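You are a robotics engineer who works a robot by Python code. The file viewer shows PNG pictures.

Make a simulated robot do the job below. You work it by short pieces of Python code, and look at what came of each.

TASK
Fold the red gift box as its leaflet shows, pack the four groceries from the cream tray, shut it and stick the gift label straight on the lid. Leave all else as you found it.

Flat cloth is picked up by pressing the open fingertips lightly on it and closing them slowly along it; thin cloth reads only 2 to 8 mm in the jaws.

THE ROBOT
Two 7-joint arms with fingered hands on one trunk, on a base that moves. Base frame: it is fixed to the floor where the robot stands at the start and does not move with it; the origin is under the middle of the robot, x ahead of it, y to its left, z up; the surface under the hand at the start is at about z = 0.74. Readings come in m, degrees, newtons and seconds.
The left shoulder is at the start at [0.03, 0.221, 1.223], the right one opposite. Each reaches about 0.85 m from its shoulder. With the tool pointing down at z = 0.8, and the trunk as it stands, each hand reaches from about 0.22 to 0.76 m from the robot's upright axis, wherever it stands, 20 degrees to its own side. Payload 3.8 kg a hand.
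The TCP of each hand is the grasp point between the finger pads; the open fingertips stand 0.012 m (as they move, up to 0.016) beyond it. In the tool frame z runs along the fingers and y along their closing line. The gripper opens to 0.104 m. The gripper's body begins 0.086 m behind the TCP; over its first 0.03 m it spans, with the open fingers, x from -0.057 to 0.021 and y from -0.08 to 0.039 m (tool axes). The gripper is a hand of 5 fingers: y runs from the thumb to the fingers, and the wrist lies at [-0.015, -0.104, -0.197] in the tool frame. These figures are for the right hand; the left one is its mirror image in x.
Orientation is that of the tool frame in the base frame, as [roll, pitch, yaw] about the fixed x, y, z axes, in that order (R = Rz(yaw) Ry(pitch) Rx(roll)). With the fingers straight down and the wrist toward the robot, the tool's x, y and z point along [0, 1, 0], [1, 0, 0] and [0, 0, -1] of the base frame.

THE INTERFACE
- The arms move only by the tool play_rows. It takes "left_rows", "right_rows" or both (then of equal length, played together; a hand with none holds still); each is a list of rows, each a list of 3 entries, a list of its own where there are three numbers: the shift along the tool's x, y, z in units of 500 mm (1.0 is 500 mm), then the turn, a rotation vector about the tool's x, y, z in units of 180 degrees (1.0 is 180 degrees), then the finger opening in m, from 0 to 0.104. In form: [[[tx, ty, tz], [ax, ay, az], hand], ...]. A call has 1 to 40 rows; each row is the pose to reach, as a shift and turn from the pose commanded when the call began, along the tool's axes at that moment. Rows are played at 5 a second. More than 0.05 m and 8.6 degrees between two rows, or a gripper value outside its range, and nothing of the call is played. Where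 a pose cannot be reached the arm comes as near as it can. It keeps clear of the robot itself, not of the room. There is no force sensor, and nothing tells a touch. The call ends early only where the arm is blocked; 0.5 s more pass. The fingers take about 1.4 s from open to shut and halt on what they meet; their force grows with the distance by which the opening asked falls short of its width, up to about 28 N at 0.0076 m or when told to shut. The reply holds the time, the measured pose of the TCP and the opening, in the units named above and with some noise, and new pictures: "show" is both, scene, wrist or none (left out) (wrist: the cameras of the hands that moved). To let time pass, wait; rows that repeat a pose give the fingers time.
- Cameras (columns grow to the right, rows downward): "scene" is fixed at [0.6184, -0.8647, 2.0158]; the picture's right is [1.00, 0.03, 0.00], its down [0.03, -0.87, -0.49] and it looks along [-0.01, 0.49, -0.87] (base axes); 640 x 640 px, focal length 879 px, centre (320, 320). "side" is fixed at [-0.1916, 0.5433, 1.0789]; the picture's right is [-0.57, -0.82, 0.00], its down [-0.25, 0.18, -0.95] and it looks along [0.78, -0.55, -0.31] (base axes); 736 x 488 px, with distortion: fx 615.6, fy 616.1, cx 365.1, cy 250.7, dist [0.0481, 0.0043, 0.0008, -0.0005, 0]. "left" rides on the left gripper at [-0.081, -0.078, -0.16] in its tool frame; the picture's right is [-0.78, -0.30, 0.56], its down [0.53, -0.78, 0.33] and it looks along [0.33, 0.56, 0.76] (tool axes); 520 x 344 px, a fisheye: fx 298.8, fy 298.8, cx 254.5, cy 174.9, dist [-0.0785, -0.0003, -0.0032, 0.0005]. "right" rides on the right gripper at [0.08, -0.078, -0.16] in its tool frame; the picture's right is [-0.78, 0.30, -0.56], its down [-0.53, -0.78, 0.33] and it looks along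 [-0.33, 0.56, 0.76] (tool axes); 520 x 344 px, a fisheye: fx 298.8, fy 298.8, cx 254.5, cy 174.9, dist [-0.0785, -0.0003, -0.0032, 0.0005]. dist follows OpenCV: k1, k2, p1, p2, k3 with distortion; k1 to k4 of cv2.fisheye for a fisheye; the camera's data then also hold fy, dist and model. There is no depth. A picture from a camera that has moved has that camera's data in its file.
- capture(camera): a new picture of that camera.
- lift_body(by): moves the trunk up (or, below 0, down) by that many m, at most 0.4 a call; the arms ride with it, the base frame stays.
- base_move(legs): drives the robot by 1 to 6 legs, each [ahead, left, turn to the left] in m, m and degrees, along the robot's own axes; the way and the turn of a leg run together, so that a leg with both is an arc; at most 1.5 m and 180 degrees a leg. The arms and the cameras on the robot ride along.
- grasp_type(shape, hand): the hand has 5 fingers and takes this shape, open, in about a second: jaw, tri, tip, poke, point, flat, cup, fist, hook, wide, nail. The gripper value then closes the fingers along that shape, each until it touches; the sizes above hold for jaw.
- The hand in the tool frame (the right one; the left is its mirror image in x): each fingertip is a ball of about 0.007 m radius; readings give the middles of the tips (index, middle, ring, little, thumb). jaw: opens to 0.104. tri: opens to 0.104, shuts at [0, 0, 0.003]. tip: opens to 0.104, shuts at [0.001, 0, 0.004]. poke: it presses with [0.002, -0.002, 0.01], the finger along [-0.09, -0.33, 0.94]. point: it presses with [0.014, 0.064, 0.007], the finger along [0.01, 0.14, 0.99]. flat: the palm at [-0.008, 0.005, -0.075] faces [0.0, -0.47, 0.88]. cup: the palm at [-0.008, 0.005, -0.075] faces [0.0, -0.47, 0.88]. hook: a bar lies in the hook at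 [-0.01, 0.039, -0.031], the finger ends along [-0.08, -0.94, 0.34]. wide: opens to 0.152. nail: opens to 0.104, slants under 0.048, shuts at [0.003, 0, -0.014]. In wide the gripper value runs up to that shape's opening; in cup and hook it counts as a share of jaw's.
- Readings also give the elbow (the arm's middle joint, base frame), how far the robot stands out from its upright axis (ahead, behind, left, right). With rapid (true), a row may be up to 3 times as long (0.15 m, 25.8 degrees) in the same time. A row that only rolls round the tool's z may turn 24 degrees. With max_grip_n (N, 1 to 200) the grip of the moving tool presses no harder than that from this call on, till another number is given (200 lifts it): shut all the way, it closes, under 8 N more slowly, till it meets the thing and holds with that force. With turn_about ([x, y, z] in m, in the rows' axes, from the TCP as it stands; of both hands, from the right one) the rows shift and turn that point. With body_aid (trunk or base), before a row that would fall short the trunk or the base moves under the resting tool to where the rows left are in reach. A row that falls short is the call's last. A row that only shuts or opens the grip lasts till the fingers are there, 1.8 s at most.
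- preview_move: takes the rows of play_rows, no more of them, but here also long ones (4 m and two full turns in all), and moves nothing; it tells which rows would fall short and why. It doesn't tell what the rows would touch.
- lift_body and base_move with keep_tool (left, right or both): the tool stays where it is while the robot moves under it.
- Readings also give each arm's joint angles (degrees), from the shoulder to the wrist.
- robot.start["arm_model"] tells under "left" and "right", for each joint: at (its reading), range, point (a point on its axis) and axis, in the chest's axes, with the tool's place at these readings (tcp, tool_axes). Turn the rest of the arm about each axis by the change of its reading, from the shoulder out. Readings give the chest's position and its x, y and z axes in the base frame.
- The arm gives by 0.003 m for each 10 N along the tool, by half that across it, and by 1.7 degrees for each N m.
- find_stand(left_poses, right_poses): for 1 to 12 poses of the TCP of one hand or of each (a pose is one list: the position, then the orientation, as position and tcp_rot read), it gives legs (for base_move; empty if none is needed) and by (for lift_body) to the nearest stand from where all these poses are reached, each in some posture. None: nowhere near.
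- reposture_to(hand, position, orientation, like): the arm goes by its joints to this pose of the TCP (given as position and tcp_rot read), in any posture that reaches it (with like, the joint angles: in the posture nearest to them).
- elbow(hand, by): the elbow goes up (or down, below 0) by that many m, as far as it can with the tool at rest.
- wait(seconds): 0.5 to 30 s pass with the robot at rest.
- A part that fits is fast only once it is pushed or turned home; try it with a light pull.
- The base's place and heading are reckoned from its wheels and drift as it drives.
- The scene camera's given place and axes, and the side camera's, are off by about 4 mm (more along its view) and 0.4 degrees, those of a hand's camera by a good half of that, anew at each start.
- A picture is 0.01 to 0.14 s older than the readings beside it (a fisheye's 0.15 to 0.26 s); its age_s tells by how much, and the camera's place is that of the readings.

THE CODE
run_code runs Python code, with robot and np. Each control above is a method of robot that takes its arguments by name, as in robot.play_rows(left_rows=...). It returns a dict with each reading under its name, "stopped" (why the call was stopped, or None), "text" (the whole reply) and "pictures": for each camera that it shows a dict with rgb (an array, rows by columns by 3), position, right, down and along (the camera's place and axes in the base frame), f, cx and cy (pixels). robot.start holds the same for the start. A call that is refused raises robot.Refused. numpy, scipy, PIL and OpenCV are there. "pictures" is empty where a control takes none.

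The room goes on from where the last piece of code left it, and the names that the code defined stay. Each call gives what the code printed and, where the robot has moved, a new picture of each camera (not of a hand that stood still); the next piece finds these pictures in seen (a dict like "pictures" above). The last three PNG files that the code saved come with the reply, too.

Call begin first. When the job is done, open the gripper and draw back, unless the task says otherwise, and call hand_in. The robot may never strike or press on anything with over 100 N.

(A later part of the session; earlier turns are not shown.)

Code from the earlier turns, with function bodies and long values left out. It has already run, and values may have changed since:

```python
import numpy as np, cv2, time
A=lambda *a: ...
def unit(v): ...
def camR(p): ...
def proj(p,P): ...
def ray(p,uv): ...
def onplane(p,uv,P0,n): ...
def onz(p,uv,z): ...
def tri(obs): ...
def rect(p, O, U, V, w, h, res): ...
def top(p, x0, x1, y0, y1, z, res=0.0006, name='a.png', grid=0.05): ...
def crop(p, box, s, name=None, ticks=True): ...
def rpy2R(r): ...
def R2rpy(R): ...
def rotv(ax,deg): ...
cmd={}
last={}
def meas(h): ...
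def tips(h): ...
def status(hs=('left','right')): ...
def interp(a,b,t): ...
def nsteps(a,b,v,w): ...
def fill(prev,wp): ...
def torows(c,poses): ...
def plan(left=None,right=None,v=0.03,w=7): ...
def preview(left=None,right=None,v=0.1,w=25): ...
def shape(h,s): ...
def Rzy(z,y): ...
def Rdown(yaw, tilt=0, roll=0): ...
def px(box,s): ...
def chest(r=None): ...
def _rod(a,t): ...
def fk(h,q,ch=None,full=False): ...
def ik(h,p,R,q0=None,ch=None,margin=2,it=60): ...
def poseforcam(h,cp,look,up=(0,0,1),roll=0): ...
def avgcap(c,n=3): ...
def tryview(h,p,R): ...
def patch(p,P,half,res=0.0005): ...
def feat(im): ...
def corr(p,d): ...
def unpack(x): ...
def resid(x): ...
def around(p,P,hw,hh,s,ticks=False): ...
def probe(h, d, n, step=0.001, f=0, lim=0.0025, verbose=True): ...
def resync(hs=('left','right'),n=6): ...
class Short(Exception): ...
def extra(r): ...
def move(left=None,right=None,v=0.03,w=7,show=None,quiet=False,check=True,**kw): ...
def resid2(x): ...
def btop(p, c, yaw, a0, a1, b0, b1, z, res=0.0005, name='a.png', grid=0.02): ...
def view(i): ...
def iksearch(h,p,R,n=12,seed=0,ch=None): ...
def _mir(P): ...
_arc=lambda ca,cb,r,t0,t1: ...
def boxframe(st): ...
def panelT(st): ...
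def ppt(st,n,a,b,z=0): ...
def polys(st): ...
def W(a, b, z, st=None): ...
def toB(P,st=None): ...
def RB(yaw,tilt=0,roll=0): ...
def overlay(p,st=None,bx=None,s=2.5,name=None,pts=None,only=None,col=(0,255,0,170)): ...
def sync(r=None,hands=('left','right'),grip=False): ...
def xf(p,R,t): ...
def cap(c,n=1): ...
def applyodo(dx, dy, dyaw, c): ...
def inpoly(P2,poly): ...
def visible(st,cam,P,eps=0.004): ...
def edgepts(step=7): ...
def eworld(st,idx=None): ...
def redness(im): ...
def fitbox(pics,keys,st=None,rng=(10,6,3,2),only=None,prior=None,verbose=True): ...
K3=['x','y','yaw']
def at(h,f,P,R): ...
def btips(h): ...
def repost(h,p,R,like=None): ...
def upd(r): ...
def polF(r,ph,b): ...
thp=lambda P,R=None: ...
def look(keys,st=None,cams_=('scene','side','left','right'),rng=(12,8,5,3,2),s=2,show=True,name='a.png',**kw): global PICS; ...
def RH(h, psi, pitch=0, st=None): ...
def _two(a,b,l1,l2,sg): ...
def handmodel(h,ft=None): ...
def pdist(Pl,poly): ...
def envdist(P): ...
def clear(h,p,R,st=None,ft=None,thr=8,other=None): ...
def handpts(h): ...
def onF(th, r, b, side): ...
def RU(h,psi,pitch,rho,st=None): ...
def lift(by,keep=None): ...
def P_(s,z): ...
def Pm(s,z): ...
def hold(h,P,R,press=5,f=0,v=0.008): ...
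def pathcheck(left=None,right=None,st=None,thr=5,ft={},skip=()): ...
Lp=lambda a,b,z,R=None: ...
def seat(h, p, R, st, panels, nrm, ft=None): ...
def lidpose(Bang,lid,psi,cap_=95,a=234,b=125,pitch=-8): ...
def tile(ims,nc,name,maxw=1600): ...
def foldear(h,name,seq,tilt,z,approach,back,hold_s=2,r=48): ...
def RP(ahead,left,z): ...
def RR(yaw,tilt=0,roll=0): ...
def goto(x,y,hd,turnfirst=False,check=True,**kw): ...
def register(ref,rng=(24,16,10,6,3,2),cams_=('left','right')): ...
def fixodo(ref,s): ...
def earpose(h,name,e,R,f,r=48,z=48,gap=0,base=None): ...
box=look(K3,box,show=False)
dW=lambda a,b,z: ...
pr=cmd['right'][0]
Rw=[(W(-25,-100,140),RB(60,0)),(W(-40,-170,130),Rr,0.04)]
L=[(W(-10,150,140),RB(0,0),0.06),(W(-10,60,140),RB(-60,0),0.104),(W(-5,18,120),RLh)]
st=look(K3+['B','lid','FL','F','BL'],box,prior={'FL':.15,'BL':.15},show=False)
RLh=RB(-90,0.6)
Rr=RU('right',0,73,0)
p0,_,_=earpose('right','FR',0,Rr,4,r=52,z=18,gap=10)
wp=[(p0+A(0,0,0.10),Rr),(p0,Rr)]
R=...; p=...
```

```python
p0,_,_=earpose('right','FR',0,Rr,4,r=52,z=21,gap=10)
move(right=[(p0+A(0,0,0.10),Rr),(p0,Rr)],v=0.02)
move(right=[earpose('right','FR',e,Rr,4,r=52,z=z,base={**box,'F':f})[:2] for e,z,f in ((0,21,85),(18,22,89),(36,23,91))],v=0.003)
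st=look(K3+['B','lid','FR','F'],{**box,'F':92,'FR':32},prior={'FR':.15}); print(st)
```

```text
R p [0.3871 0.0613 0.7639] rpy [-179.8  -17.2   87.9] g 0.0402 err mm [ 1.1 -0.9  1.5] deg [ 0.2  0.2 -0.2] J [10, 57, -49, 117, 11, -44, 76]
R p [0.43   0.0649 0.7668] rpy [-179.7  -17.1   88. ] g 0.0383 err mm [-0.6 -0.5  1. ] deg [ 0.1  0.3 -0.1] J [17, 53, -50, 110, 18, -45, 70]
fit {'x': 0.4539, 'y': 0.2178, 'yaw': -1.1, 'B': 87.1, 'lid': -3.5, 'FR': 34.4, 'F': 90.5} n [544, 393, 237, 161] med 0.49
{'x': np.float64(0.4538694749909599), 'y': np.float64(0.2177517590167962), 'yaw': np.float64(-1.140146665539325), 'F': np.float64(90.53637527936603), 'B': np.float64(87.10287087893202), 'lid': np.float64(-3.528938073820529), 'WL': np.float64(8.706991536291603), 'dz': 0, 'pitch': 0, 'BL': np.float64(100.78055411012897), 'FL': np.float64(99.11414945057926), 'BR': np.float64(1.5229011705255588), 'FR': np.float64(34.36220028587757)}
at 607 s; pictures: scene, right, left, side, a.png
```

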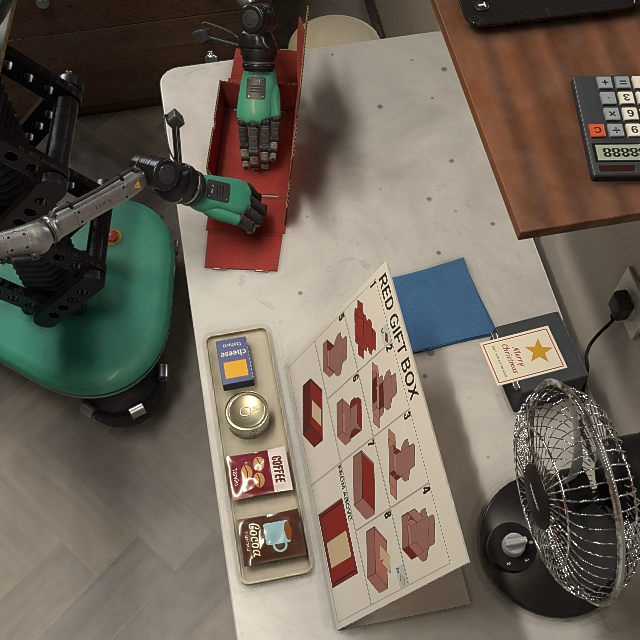

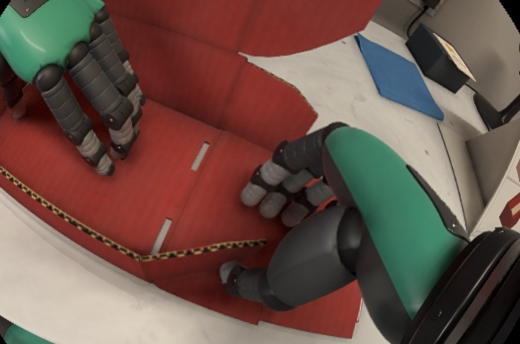

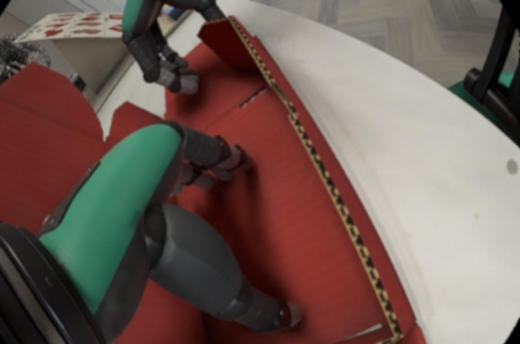

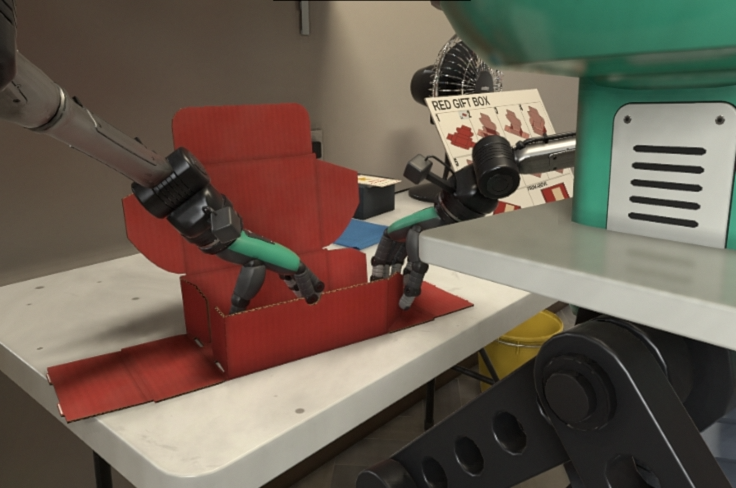

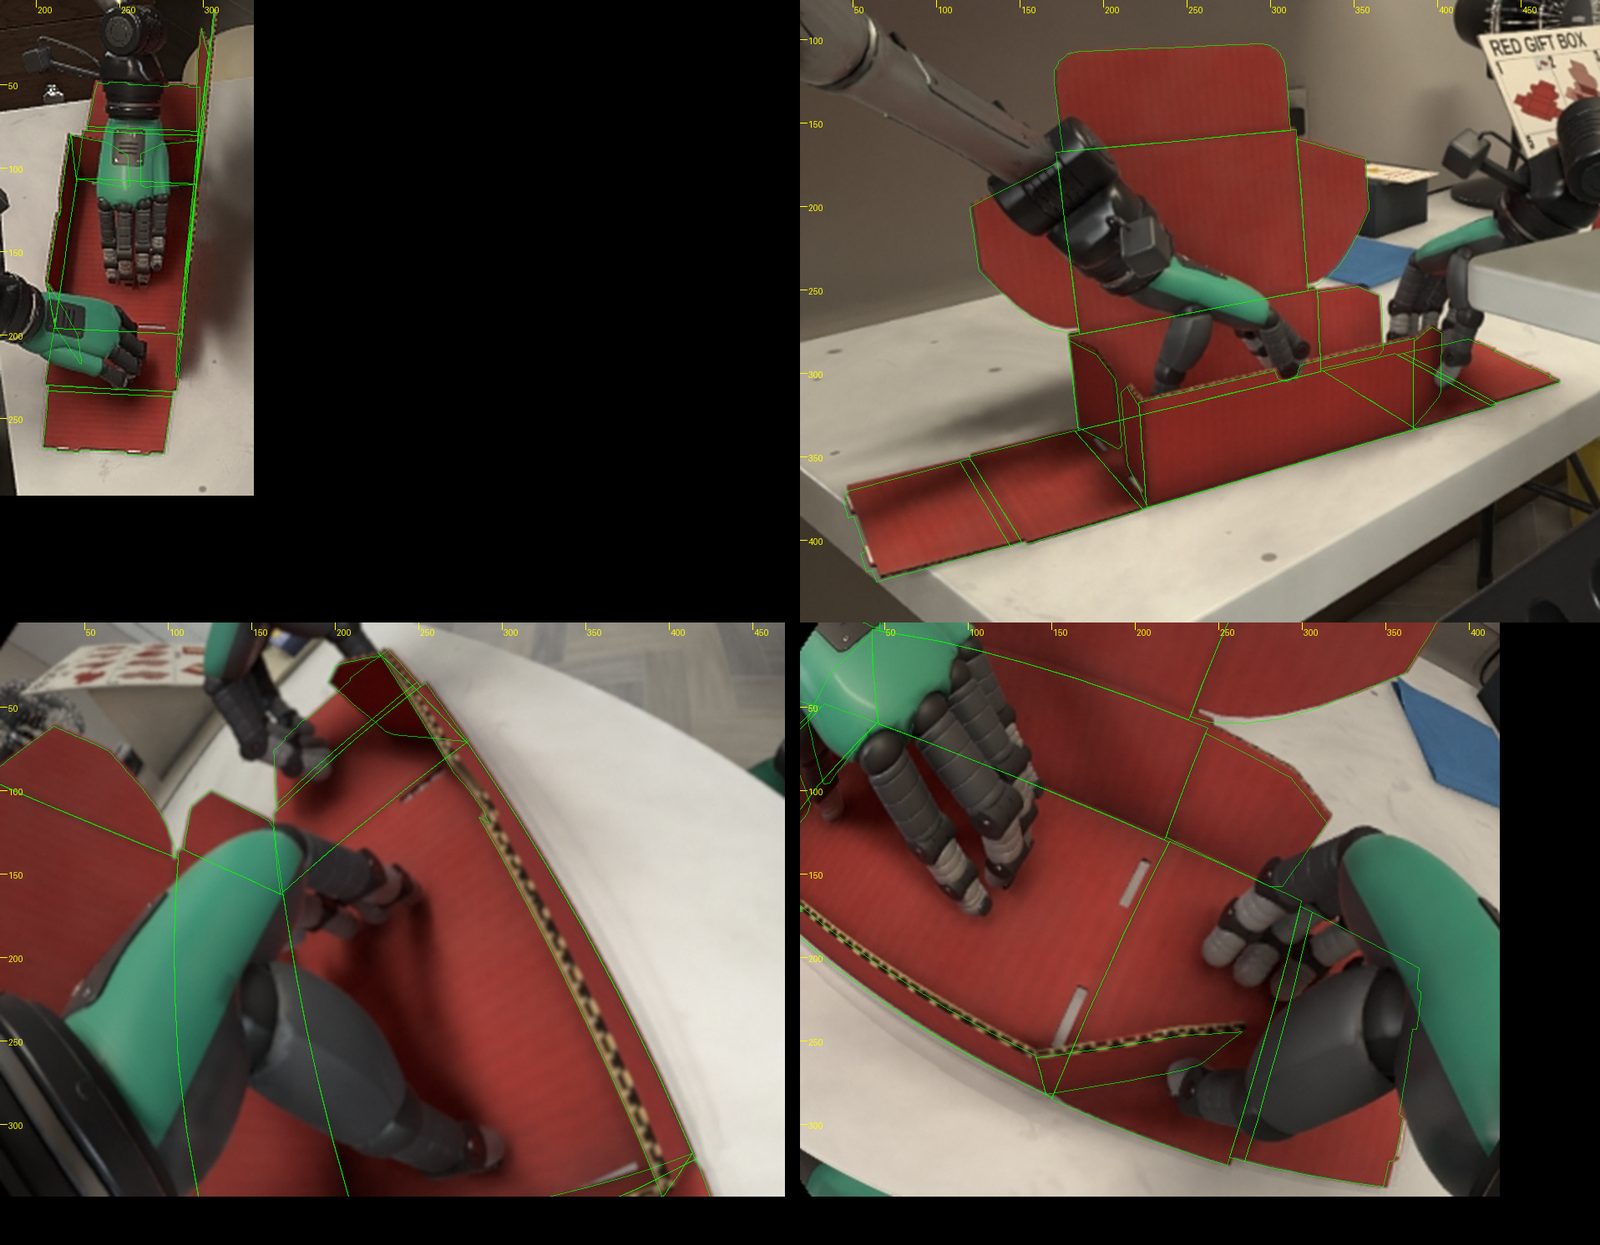

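```python
box.update(st); bb={**box,'F':90}
seq=[(52,24,72,52),(68,25,68,52),(82,26,64,50),(95,27,60,50),(108,28,57,50),(120,29,55,50)]
wp=[]
for e,z,pi,r in seq:
    p,R,s2=earpose('right','FR',e,RU('right',0,pi,0),4,r=r,z=z,base=bb); wp.append((p,R))
    print(e,[np.round(toB(p+R@t)).tolist() for t in A(last['right_fingertips'])[[0,4]]],clear('right',p,R,s2,other=cmd['left'][:2]))
move(right=wp[:4],v=0.004,w=1.5)
st=look(K3+['B','lid','FR','F'],{**box,'F':90,'FR':95},prior={'FR':.15},show=False); print(st)
if abs(st['FR']-95)<8 and abs(st['yaw']-box['yaw'])<2:
    move(right=wp[4:],v=0.004,w=1.5); robot.wait(seconds=1.0)
    st=look(K3+['B','lid','FR','F'],{**box,'F':90,'FR':122},prior={'FR':.15},show=False); print(st)
    move(right=[wp[3],at('right',4,W(-24,-135,32),wp[3][1])],v=0.008)
    st=look(K3+['B','lid','FR','F'],{**box,'F':90,'FR':90},prior={'FR':.15}); print(st)
```

```text
52 [[21.0, -140.0, 25.0], [-34.0, -145.0, 24.0]] FR:thtip+0
68 [[31.0, -129.0, 26.0], [-25.0, -134.0, 25.0]] FR:thtip+0 | BR:middle1+8 | SR:ringtip+8
82 [[34.0, -117.0, 28.0], [-21.0, -122.0, 26.0]] FR:thtip+0,th2+7 | BR:middle1+5,ring1+5,middle2+6 | SR:ringtip+7
95 [[36.0, -106.0, 29.0], [-19.0, -111.0, 27.0]] FR:thtip+0,th2+5 | BR:middle1+3,ring1+3,middle2+4 | SR:ringtip+6
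108 [[36.0, -94.0, 30.0], [-19.0, -99.0, 28.0]] FR:thtip+0,th2+3 | BR:middle1+3,ring1+3,middle2+4 | SR:ringtip+5,littletip+8
120 [[34.0, -84.0, 32.0], [-22.0, -89.0, 29.0]] base:ringtip+7 | FR:thtip-1,th2+1 | BR:middle1+6,ring1+6,middle2+7 | SR:ringtip+5,littletip+7
R p [0.4599 0.1042 0.7706] rpy [179.9 -30.1  88.6] g 0.0411 err mm [-0.8 -1.3  0.6] deg [ 0.1 -0.1 -0.3] J [21, 48, -51, 102, 27, -32, 67]
fit {'x': 0.4518, 'y': 0.2167, 'yaw': -1.2, 'B': 85.5, 'lid': -1.9, 'FR': 97.5, 'F': 88.8} n [508, 386, 204, 111] med 0.47
{'x': np.float64(0.45175293242627473), 'y': np.float64(0.21673140564100635), 'yaw': np.float64(-1.176992789933286), 'F': np.float64(88.80043003192252), 'B': np.float64(85.48016964486607), 'lid': np.float64(-1.9041134045365748), 'WL': np.float64(8.706991536291603), 'dz': 0, 'pitch': 0, 'BL': np.float64(100.78055411012897), 'FL': np.float64(99.11414945057926), 'BR': np.float64(1.5229011705255588), 'FR': np.float64(97.4928016722705)}
R p [0.4579 0.1255 0.7718] rpy [179.8 -34.9  89. ] g 0.0396 err mm [-0.5 -1.7 -0. ] deg [-0.1 -0.2  0.1] J [20, 47, -50, 101, 28, -29, 68]
fit {'x': 0.4519, 'y': 0.2165, 'yaw': -1.0, 'B': 85.8, 'lid': -2.3, 'FR': 120.9, 'F': 88.2} n [516, 389, 178, 116] med 0.51
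{'x': np.float64(0.4519197913068035), 'y': np.float64(0.21652518065716667), 'yaw': np.float64(-1.044209610980833), 'F': np.float64(88.22203849761708), 'B': np.float64(85.76595536665525), 'lid': np.float64(-2.256392871297896), 'WL': np.float64(8.706991536291603), 'dz': 0, 'pitch': 0, 'BL': np.float64(100.78055411012897), 'FL': np.float64(99.11414945057926), 'BR': np.float64(1.5229011705255588), 'FR': np.float64(120.89029171014319)}
R p [0.4547 0.081  0.7749] rpy [179.9 -30.3  88.9] g 0.0392 err mm [-1.2  0.4  0.7] deg [ 0.3 -0.1  0. ] J [20, 53, -50, 104, 31, -30, 66]
fit {'x': 0.4551, 'y': 0.2169, 'yaw': -0.9, 'B': 88.2, 'lid': -3.0, 'FR': 86.3, 'F': 85.8} n [520, 397, 151, 177] med 0.38
{'x': np.float64(0.45508134894485935), 'y': np.float64(0.21691628031206156), 'yaw': np.float64(-0.9216333523895127), 'F': np.float64(85.82242633757062), 'B': np.float64(88.17868522037692), 'lid': np.float64(-3.011187790044973), 'WL': np.float64(8.706991536291603), 'dz': 0, 'pitch': 0, 'BL': np.float64(100.78055411012897), 'FL': np.float64(99.11414945057926), 'BR': np.float64(1.5229011705255588), 'FR': np.float64(86.2942838729652)}
at 623 s; pictures: scene, right, side, a.png
```

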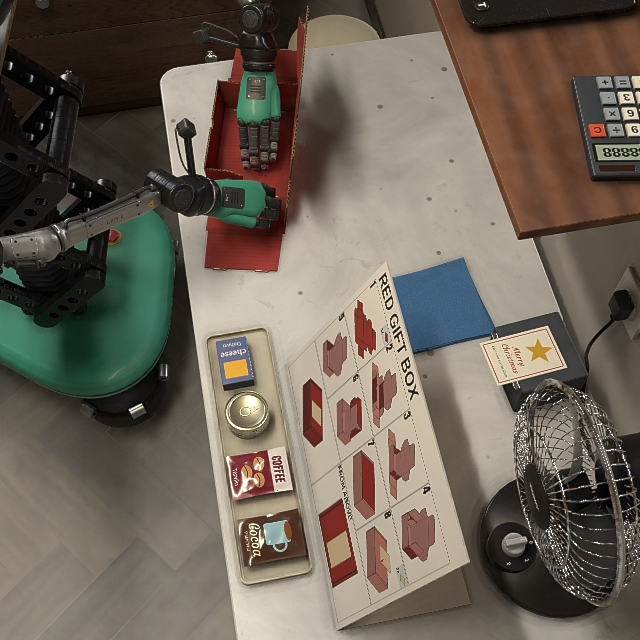

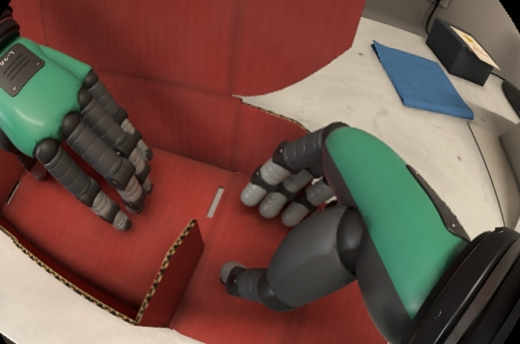

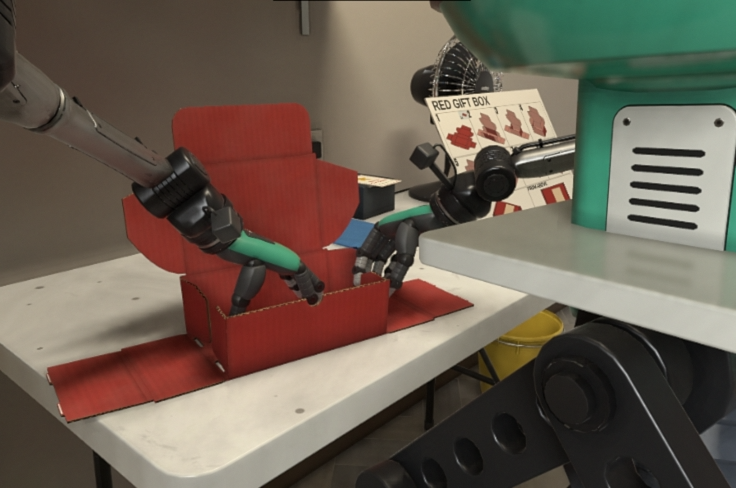

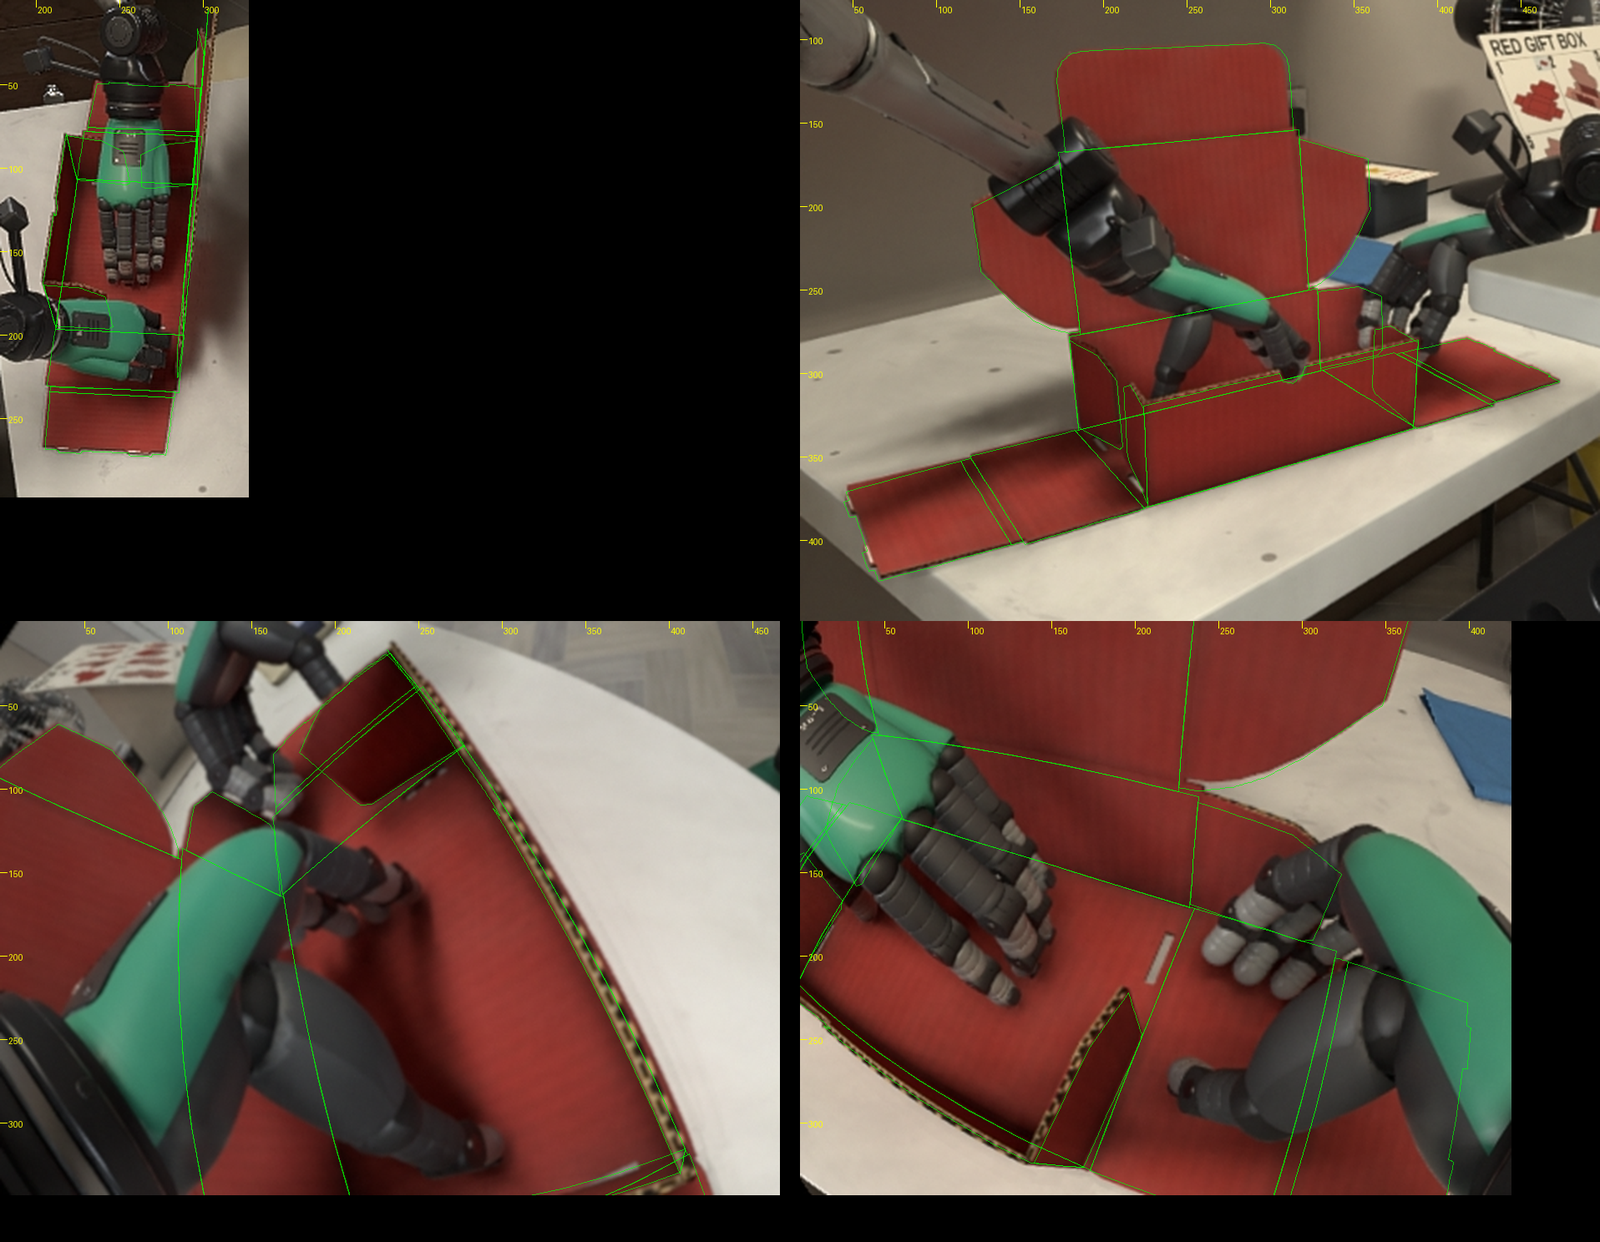

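```python
box.update(x=0.4535,y=0.2170,yaw=-1.0,FR=87,F=87,B=87)
for pi,z in ((50,32),(55,30),(60,28)):
    Rq=RU('right',0,pi,0)
    p0,_,_=earpose('right','BR',0,Rq,0,r=52,z=z,gap=9); pb=toB(p0)
    wp=[(W(0,-215,45),Rq),(W(pb[0],-215,45),Rq),(p0,Rq)]
    print(pi,np.round(pb)); pathcheck(right=wp); print(preview(right=wp)['text'][:100])
    for e in (0,20,40,60,80):
        p,R,s2=earpose('right','BR',e,Rq,0,r=52,z=z)
        print('  ',e,[np.round(toB(p+R@t)).tolist() for t in A(last['right_fingertips'])[[0,4]]],clear('right',p,R,s2,other=cmd['left'][:2]))
```

```text
50 [  62. -165.   30.]
check right {}
every row is in reach
right fingertips at the last pose, as now bent (base frame): [[0.539, 0.059, 0
   0 [[80.0, -158.0, 32.0], [25.0, -162.0, 29.0]] table:ringtip+6,littletip+7 | BR:indextip+0,middletip+2 | SR:ringtip+8
   20 [[62.0, -158.0, 33.0], [6.0, -162.0, 30.0]] table:ringtip+7,littletip+8 | BR:indextip+1,middletip+6 | SR:ringtip+4 | MR:ringtip+4 | IR:littletip+4,ringtip+5
   40 [[45.0, -152.0, 33.0], [-11.0, -156.0, 31.0]] table:ringtip+8 | BR:indextip+0 | SR:ringtip+5 | MR:ringtip+5,littletip+7 | IR:littletip+5
   60 [[31.0, -140.0, 34.0], [-25.0, -144.0, 32.0]] BR:indextip+0 | SR:littletip+6,ringtip+6 | MR:littletip+6 | IR:littletip+7
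   80 [[22.0, -124.0, 35.0], [-34.0, -128.0, 32.0]] BR:indextip+1 | SR:ringtip+6,littletip+7
55 [  62. -165.   29.]
check right {}
every row is in reach
right fingertips at the last pose, as now bent (base frame): [[0.539, 0.058, 0
   0 [[80.0, -158.0, 30.0], [24.0, -162.0, 28.0]] table:ringtip+7 | BR:indextip+1,middletip+2
   20 [[62.0, -158.0, 31.0], [6.0, -162.0, 29.0]] table:ringtip+8 | BR:indextip+1,middletip+6 | SR:ringtip+5 | MR:ringtip+4 | IR:ringtip+5,littletip+6
   40 [[44.0, -152.0, 31.0], [-11.0, -156.0, 29.0]] BR:indextip+1 | SR:ringtip+5 | MR:ringtip+6 | IR:littletip+7
   60 [[31.0, -140.0, 32.0], [-25.0, -144.0, 30.0]] BR:indextip+1 | SR:ringtip+6
   80 [[21.0, -124.0, 33.0], [-34.0, -128.0, 31.0]] BR:indextip+1,index2+8 | SR:ringtip+7
60 [  62. -165.   27.]
check right {}
every row is in reach
right fingertips at the last pose, as now bent (base frame): [[0.539, 0.058, 0
   0 [[80.0, -158.0, 28.0], [24.0, -163.0, 26.0]] table:ringtip+7 | BR:indextip+0,middletip+2
   20 [[62.0, -158.0, 29.0], [6.0, -162.0, 27.0]] BR:indextip+1,middletip+7 | SR:ringtip+6 | MR:ringtip+5 | IR:ringtip+5
   40 [[44.0, -152.0, 29.0], [-11.0, -156.0, 28.0]] BR:indextip+0 | SR:ringtip+6 | MR:ringtip+6 | IR:ringtip+8
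   60 [[30.0, -140.0, 30.0], [-25.0, -144.0, 29.0]] BR:indextip+1 | SR:ringtip+7
   80 [[21.0, -124.0, 31.0], [-34.0, -128.0, 29.0]] BR:indextip+1,index2+7 | SR:ringtip+7
at 626 s; pictures: scene, side
```

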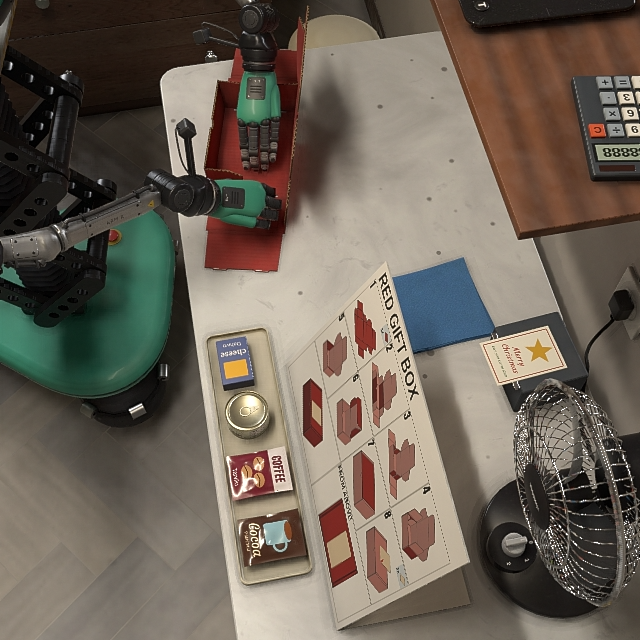

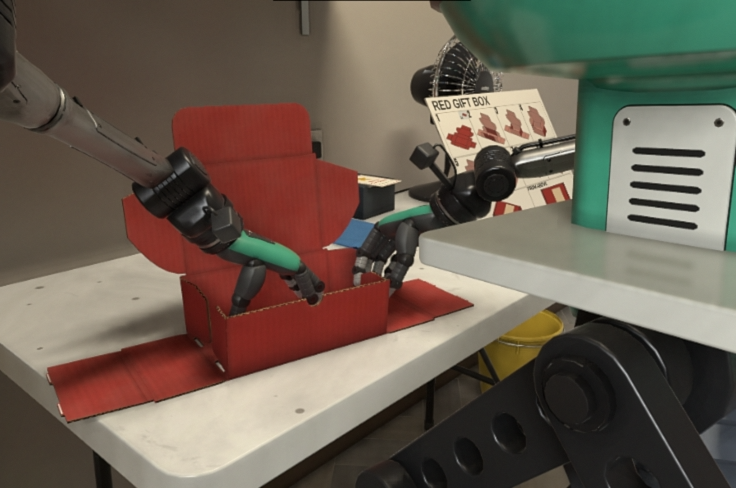

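```python
Rq=RU('right',0,57,0)
p0,_,_=earpose('right','BR',0,Rq,0,r=50,z=28,gap=9); pb=toB(p0)
move(right=[(W(0,-215,45),Rq),(W(pb[0],-215,45),Rq),(p0,Rq)],v=0.02)
move(right=[earpose('right','BR',e,Rq,0,r=50,z=z,base={**box,'B':b})[:2] for e,z,b in ((0,28,87),(20,29,90),(40,30,92))],v=0.003)
st=look(K3+['B','lid','BR','F'],{**box,'B':92,'lid':-5,'BR':38},prior={'BR':.15},name='b.png'); print(st)
if abs(st['BR']-40)<9 and abs(st['yaw']-box['yaw'])<2:
    move(right=[earpose('right','BR',e,Rq,0,r=50,z=z,base={**box,'B':b})[:2] for e,z,b in ((55,30,91),(70,30,90),(85,30,90))],v=0.004)
    st=look(K3+['B','lid','BR','F','FR'],{**st,'B':90,'BR':85},prior={'BR':.15,'FR':.15}); print(st)
```

```text
R p [0.5115 0.0529 0.7678] rpy [179.9 -33.2  88.7] g 0.0392 err mm [-0.8 -0.4  0.2] deg [ 0.2 -0.1 -0.3] J [34, 52, -60, 89, 53, -21, 51]
R p [0.4674 0.0592 0.7698] rpy [179.9 -33.2  88.8] g 0.0395 err mm [ 0.6 -0.9  0.1] deg [ 0.2 -0.1 -0.2] J [23, 56, -54, 99, 40, -22, 61]
fit {'x': 0.4572, 'y': 0.2159, 'yaw': -1.3, 'B': 92.7, 'lid': -1.2, 'BR': 40.0, 'F': 83.7} n [507, 397, 210, 155] med 0.52
{'x': np.float64(0.4572471613796146), 'y': np.float64(0.2159356416379076), 'yaw': np.float64(-1.3460860534399819), 'F': np.float64(83.7265756687787), 'B': np.float64(92.68311995591559), 'lid': np.float64(-1.239770753865526), 'WL': np.float64(8.706991536291603), 'dz': 0, 'pitch': 0, 'BL': np.float64(100.78055411012897), 'FL': np.float64(99.11414945057926), 'BR': np.float64(40.00565302395741), 'FR': 87}
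R p [0.4459 0.0904 0.7713] rpy [-180.   -33.2   88.7] g 0.0395 err mm [-0.7 -0.7  0.1] deg [ 0.2 -0.  -0.3] J [18, 53, -49, 104, 30, -27, 67]
fit {'x': 0.4542, 'y': 0.2174, 'yaw': -1.3, 'B': 94.0, 'lid': -7.1, 'BR': 81.3, 'F': 85.7, 'FR': 86.5} n [542, 401, 140, 226] med 0.51
{'x': np.float64(0.45416794624318746), 'y': np.float64(0.21742824275901396), 'yaw': np.float64(-1.2968315720093844), 'F': np.float64(85.71455519373015), 'B': np.float64(94.04899118110797), 'lid': np.float64(-7.117424051343406), 'WL': np.float64(8.706991536291603), 'dz': 0, 'pitch': 0, 'BL': np.float64(100.78055411012897), 'FL': np.float64(99.11414945057926), 'BR': np.float64(81.33073908891853), 'FR': np.float64(86.52963858735684)}
at 640 s; pictures: scene, right, side, b.png, a.png
```

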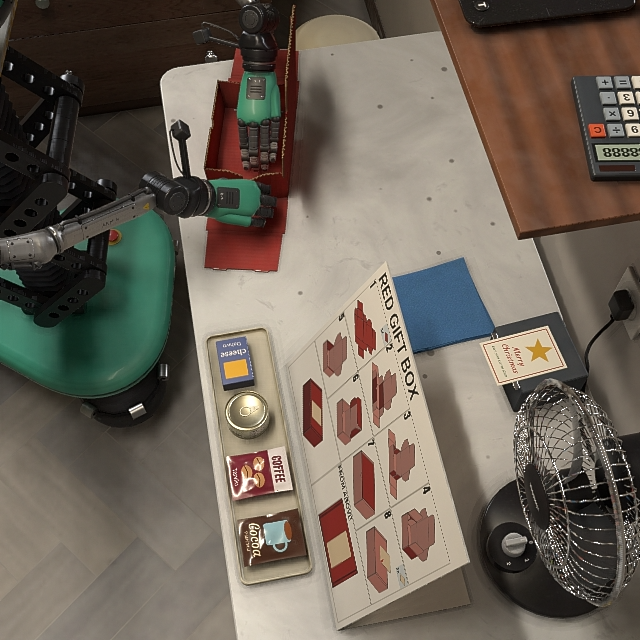

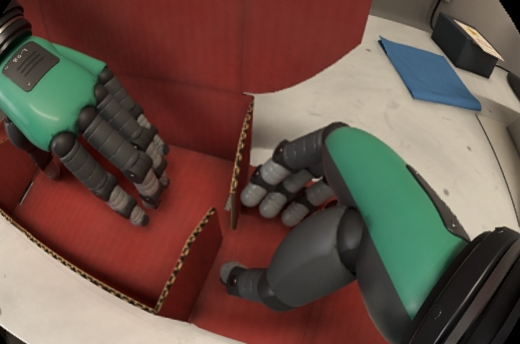

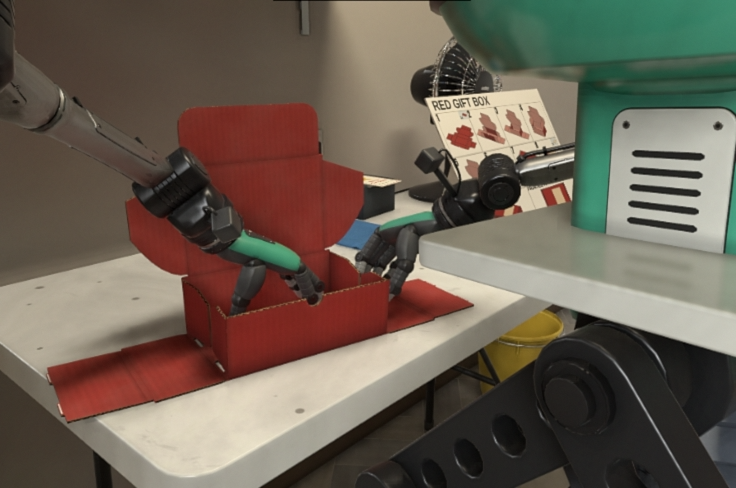

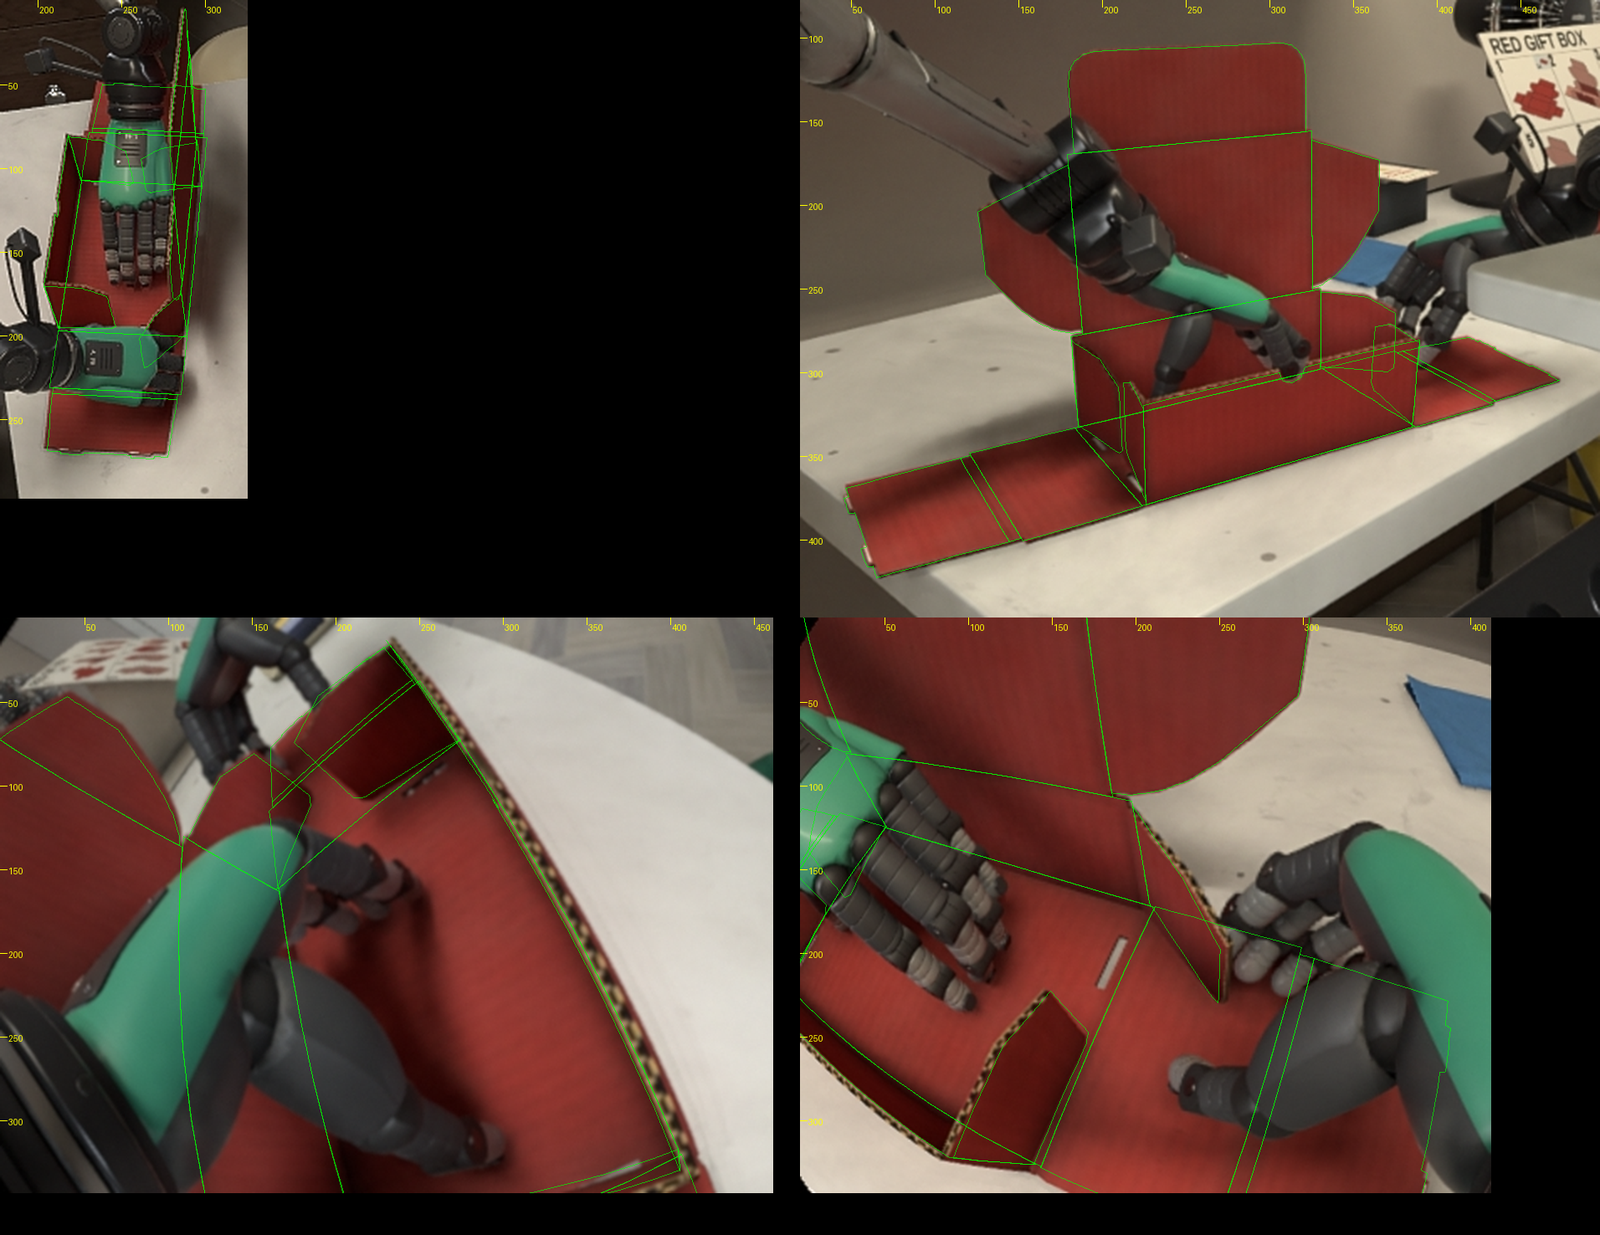

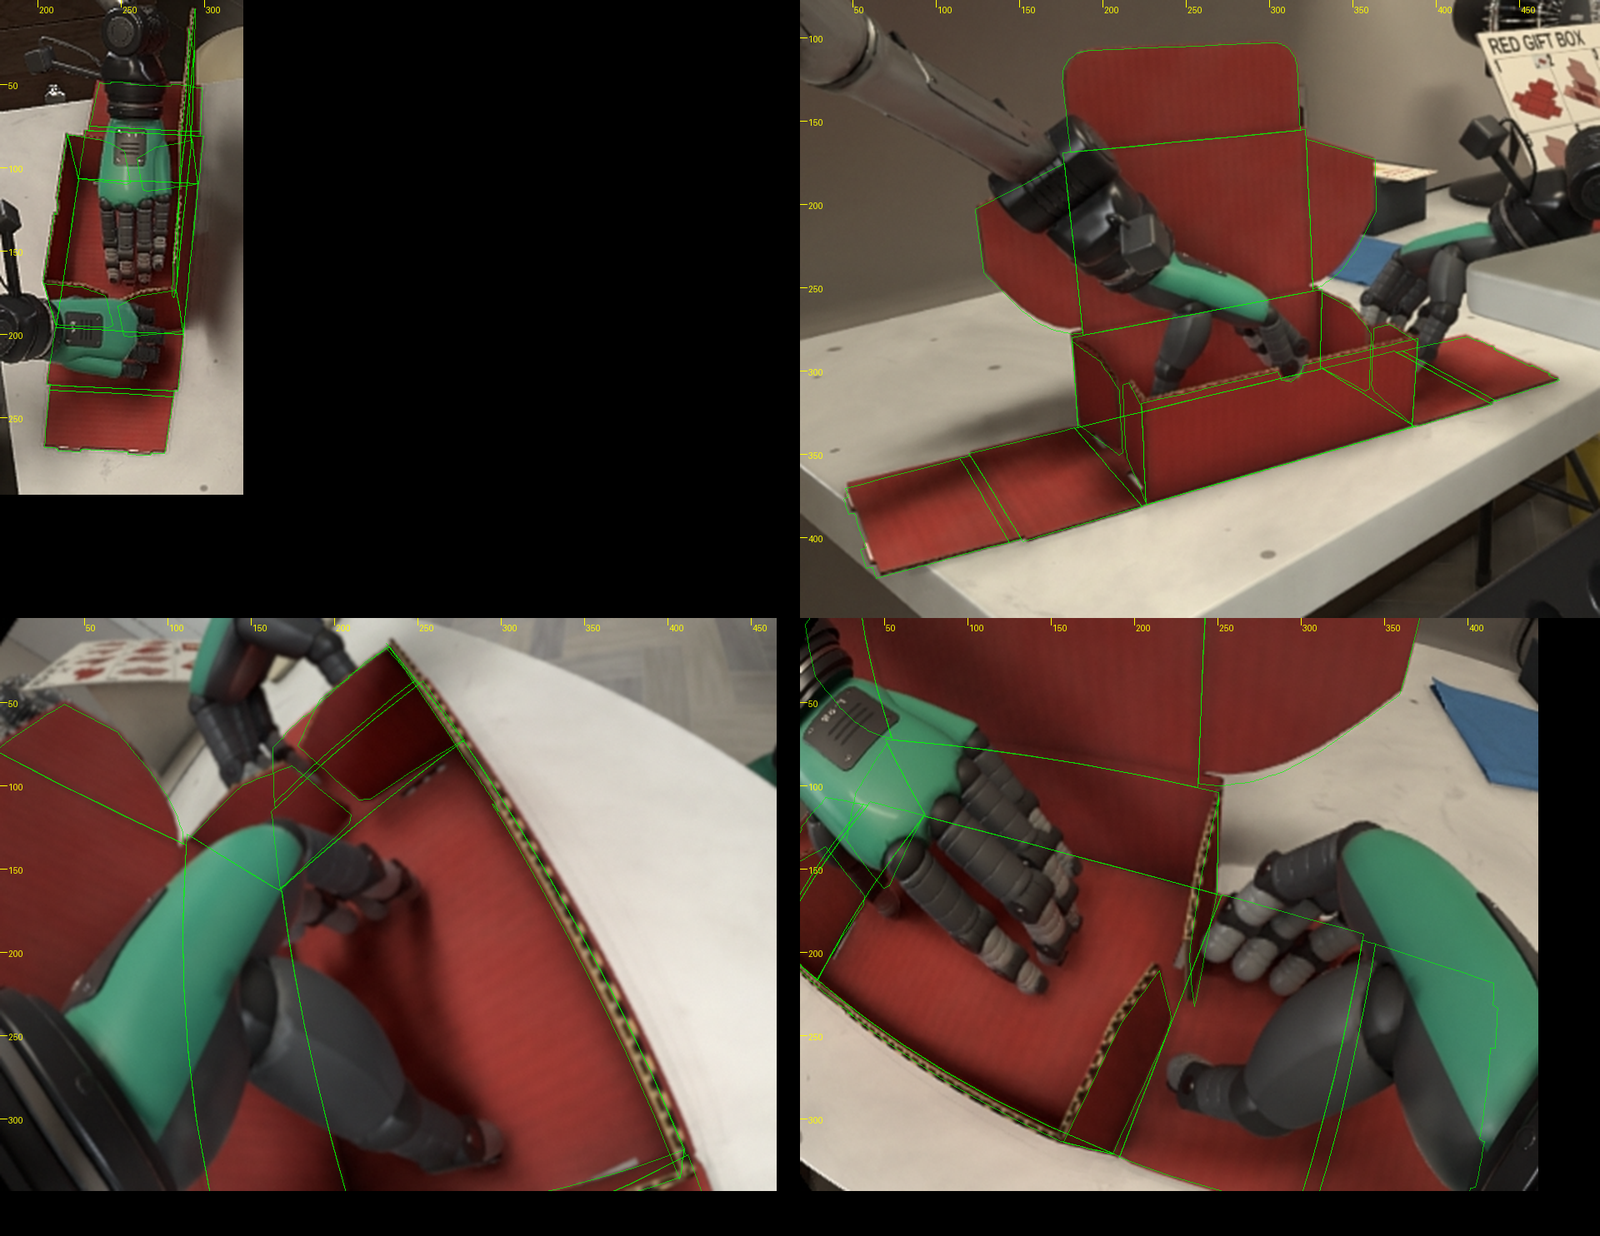

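```python
box.update(st)
print(btips('right')[[0,4]])
R1=RU('right',2,52,0); R2=RU('right',5,48,0)
wp=[at('right',0,W(23,-104,33),R1),at('right',0,W(27,-89,35),R2)]
for p,R in wp: print([np.round(toB(p+R@t)).tolist() for t in A(last['right_fingertips'])], clear('right',p,R,{**box,'FR':125,'BR':125,'B':89,'F':87},other=cmd['left'][:2]))
move(right=wp,v=0.004,w=1.5); robot.wait(seconds=1.0)
st=look(K3+['B','lid','FR','F','BR'],{**box,'B':90,'lid':-5,'F':87,'FR':124,'BR':124},prior={'FR':.15,'BR':.15},show=False); print(st)
move(right=[at('right',0,W(25,-105,35),R2),at('right',0,W(25,-140,40),R2)],v=0.008)
st=look(K3+['B','lid','FR','F','BR','FL','BL'],{**st,'FR':92,'BR':92},prior={'FR':.15,'BR':.15,'FL':.15,'BL':.15}); print(st)
```

```text
[[  19.8 -120.5   30.3]
 [ -33.7 -125.1   29. ]]
[[23.0, -104.0, 33.0], [25.0, -118.0, 23.0], [25.0, -134.0, 16.0], [26.0, -151.0, 17.0], [-31.0, -107.0, 31.0]] SR:ringtip+6,littletip+7
[[27.0, -89.0, 35.0], [28.0, -102.0, 24.0], [28.0, -118.0, 16.0], [27.0, -134.0, 16.0], [-27.0, -89.0, 33.0]] FR:th2+2,thtip+2 | BR:indextip+2,index2+4 | SR:littletip+6,ringtip+6
R p [0.4535 0.1227 0.7758] rpy [180.  -42.3  83.6] g 0.0401 err mm [ 0.2 -1.2  0.8] deg [ 0.3 -0.  -0.1] J [13, 46, -45, 102, 24, -23, 75]
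fit {'x': 0.4554, 'y': 0.2163, 'yaw': -0.7, 'B': 87.0, 'lid': -1.6, 'FR': 125.4, 'F': 86.3, 'BR': 125.8} n [569, 391, 125, 186] med 0.44
{'x': np.float64(0.4554317550809382), 'y': np.float64(0.2162954712277949), 'yaw': np.float64(-0.6759859022777782), 'F': np.float64(86.25747287547108), 'B': np.float64(87.04907351445677), 'lid': np.float64(-1.5923778156185253), 'WL': np.float64(8.706991536291603), 'dz': 0, 'pitch': 0, 'BL': np.float64(100.78055411012897), 'FL': np.float64(99.11414945057926), 'BR': np.float64(125.76710428314996), 'FR': np.float64(125.39317198311159)}
R p [0.4474 0.0725 0.7796] rpy [-179.8  -42.3   83.5] g 0.0406 err mm [-0.8  0.   0.1] deg [ 0.3  0.1 -0. ] J [13, 56, -46, 103, 31, -17, 74]
fit {'x': 0.4552, 'y': 0.2163, 'yaw': -0.9, 'B': 86.8, 'lid': -1.3, 'FR': 94.3, 'F': 85.1, 'BR': 91.2, 'FL': 95.7, 'BL': 100.5} n [597, 394, 180, 239] med 0.49
{'x': np.float64(0.455232950662016), 'y': np.float64(0.21630750775090823), 'yaw': np.float64(-0.9071522274560353), 'F': np.float64(85.10381073803555), 'B': np.float64(86.8186813898388), 'lid': np.float64(-1.3489676568386928), 'WL': np.float64(8.706991536291603), 'dz': 0, 'pitch': 0, 'BL': np.float64(100.52275332965405), 'FL': np.float64(95.73917012883365), 'BR': np.float64(91.18202786317161), 'FR': np.float64(94.30415780758089)}
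at 651 s; pictures: scene, right, side, a.png
```

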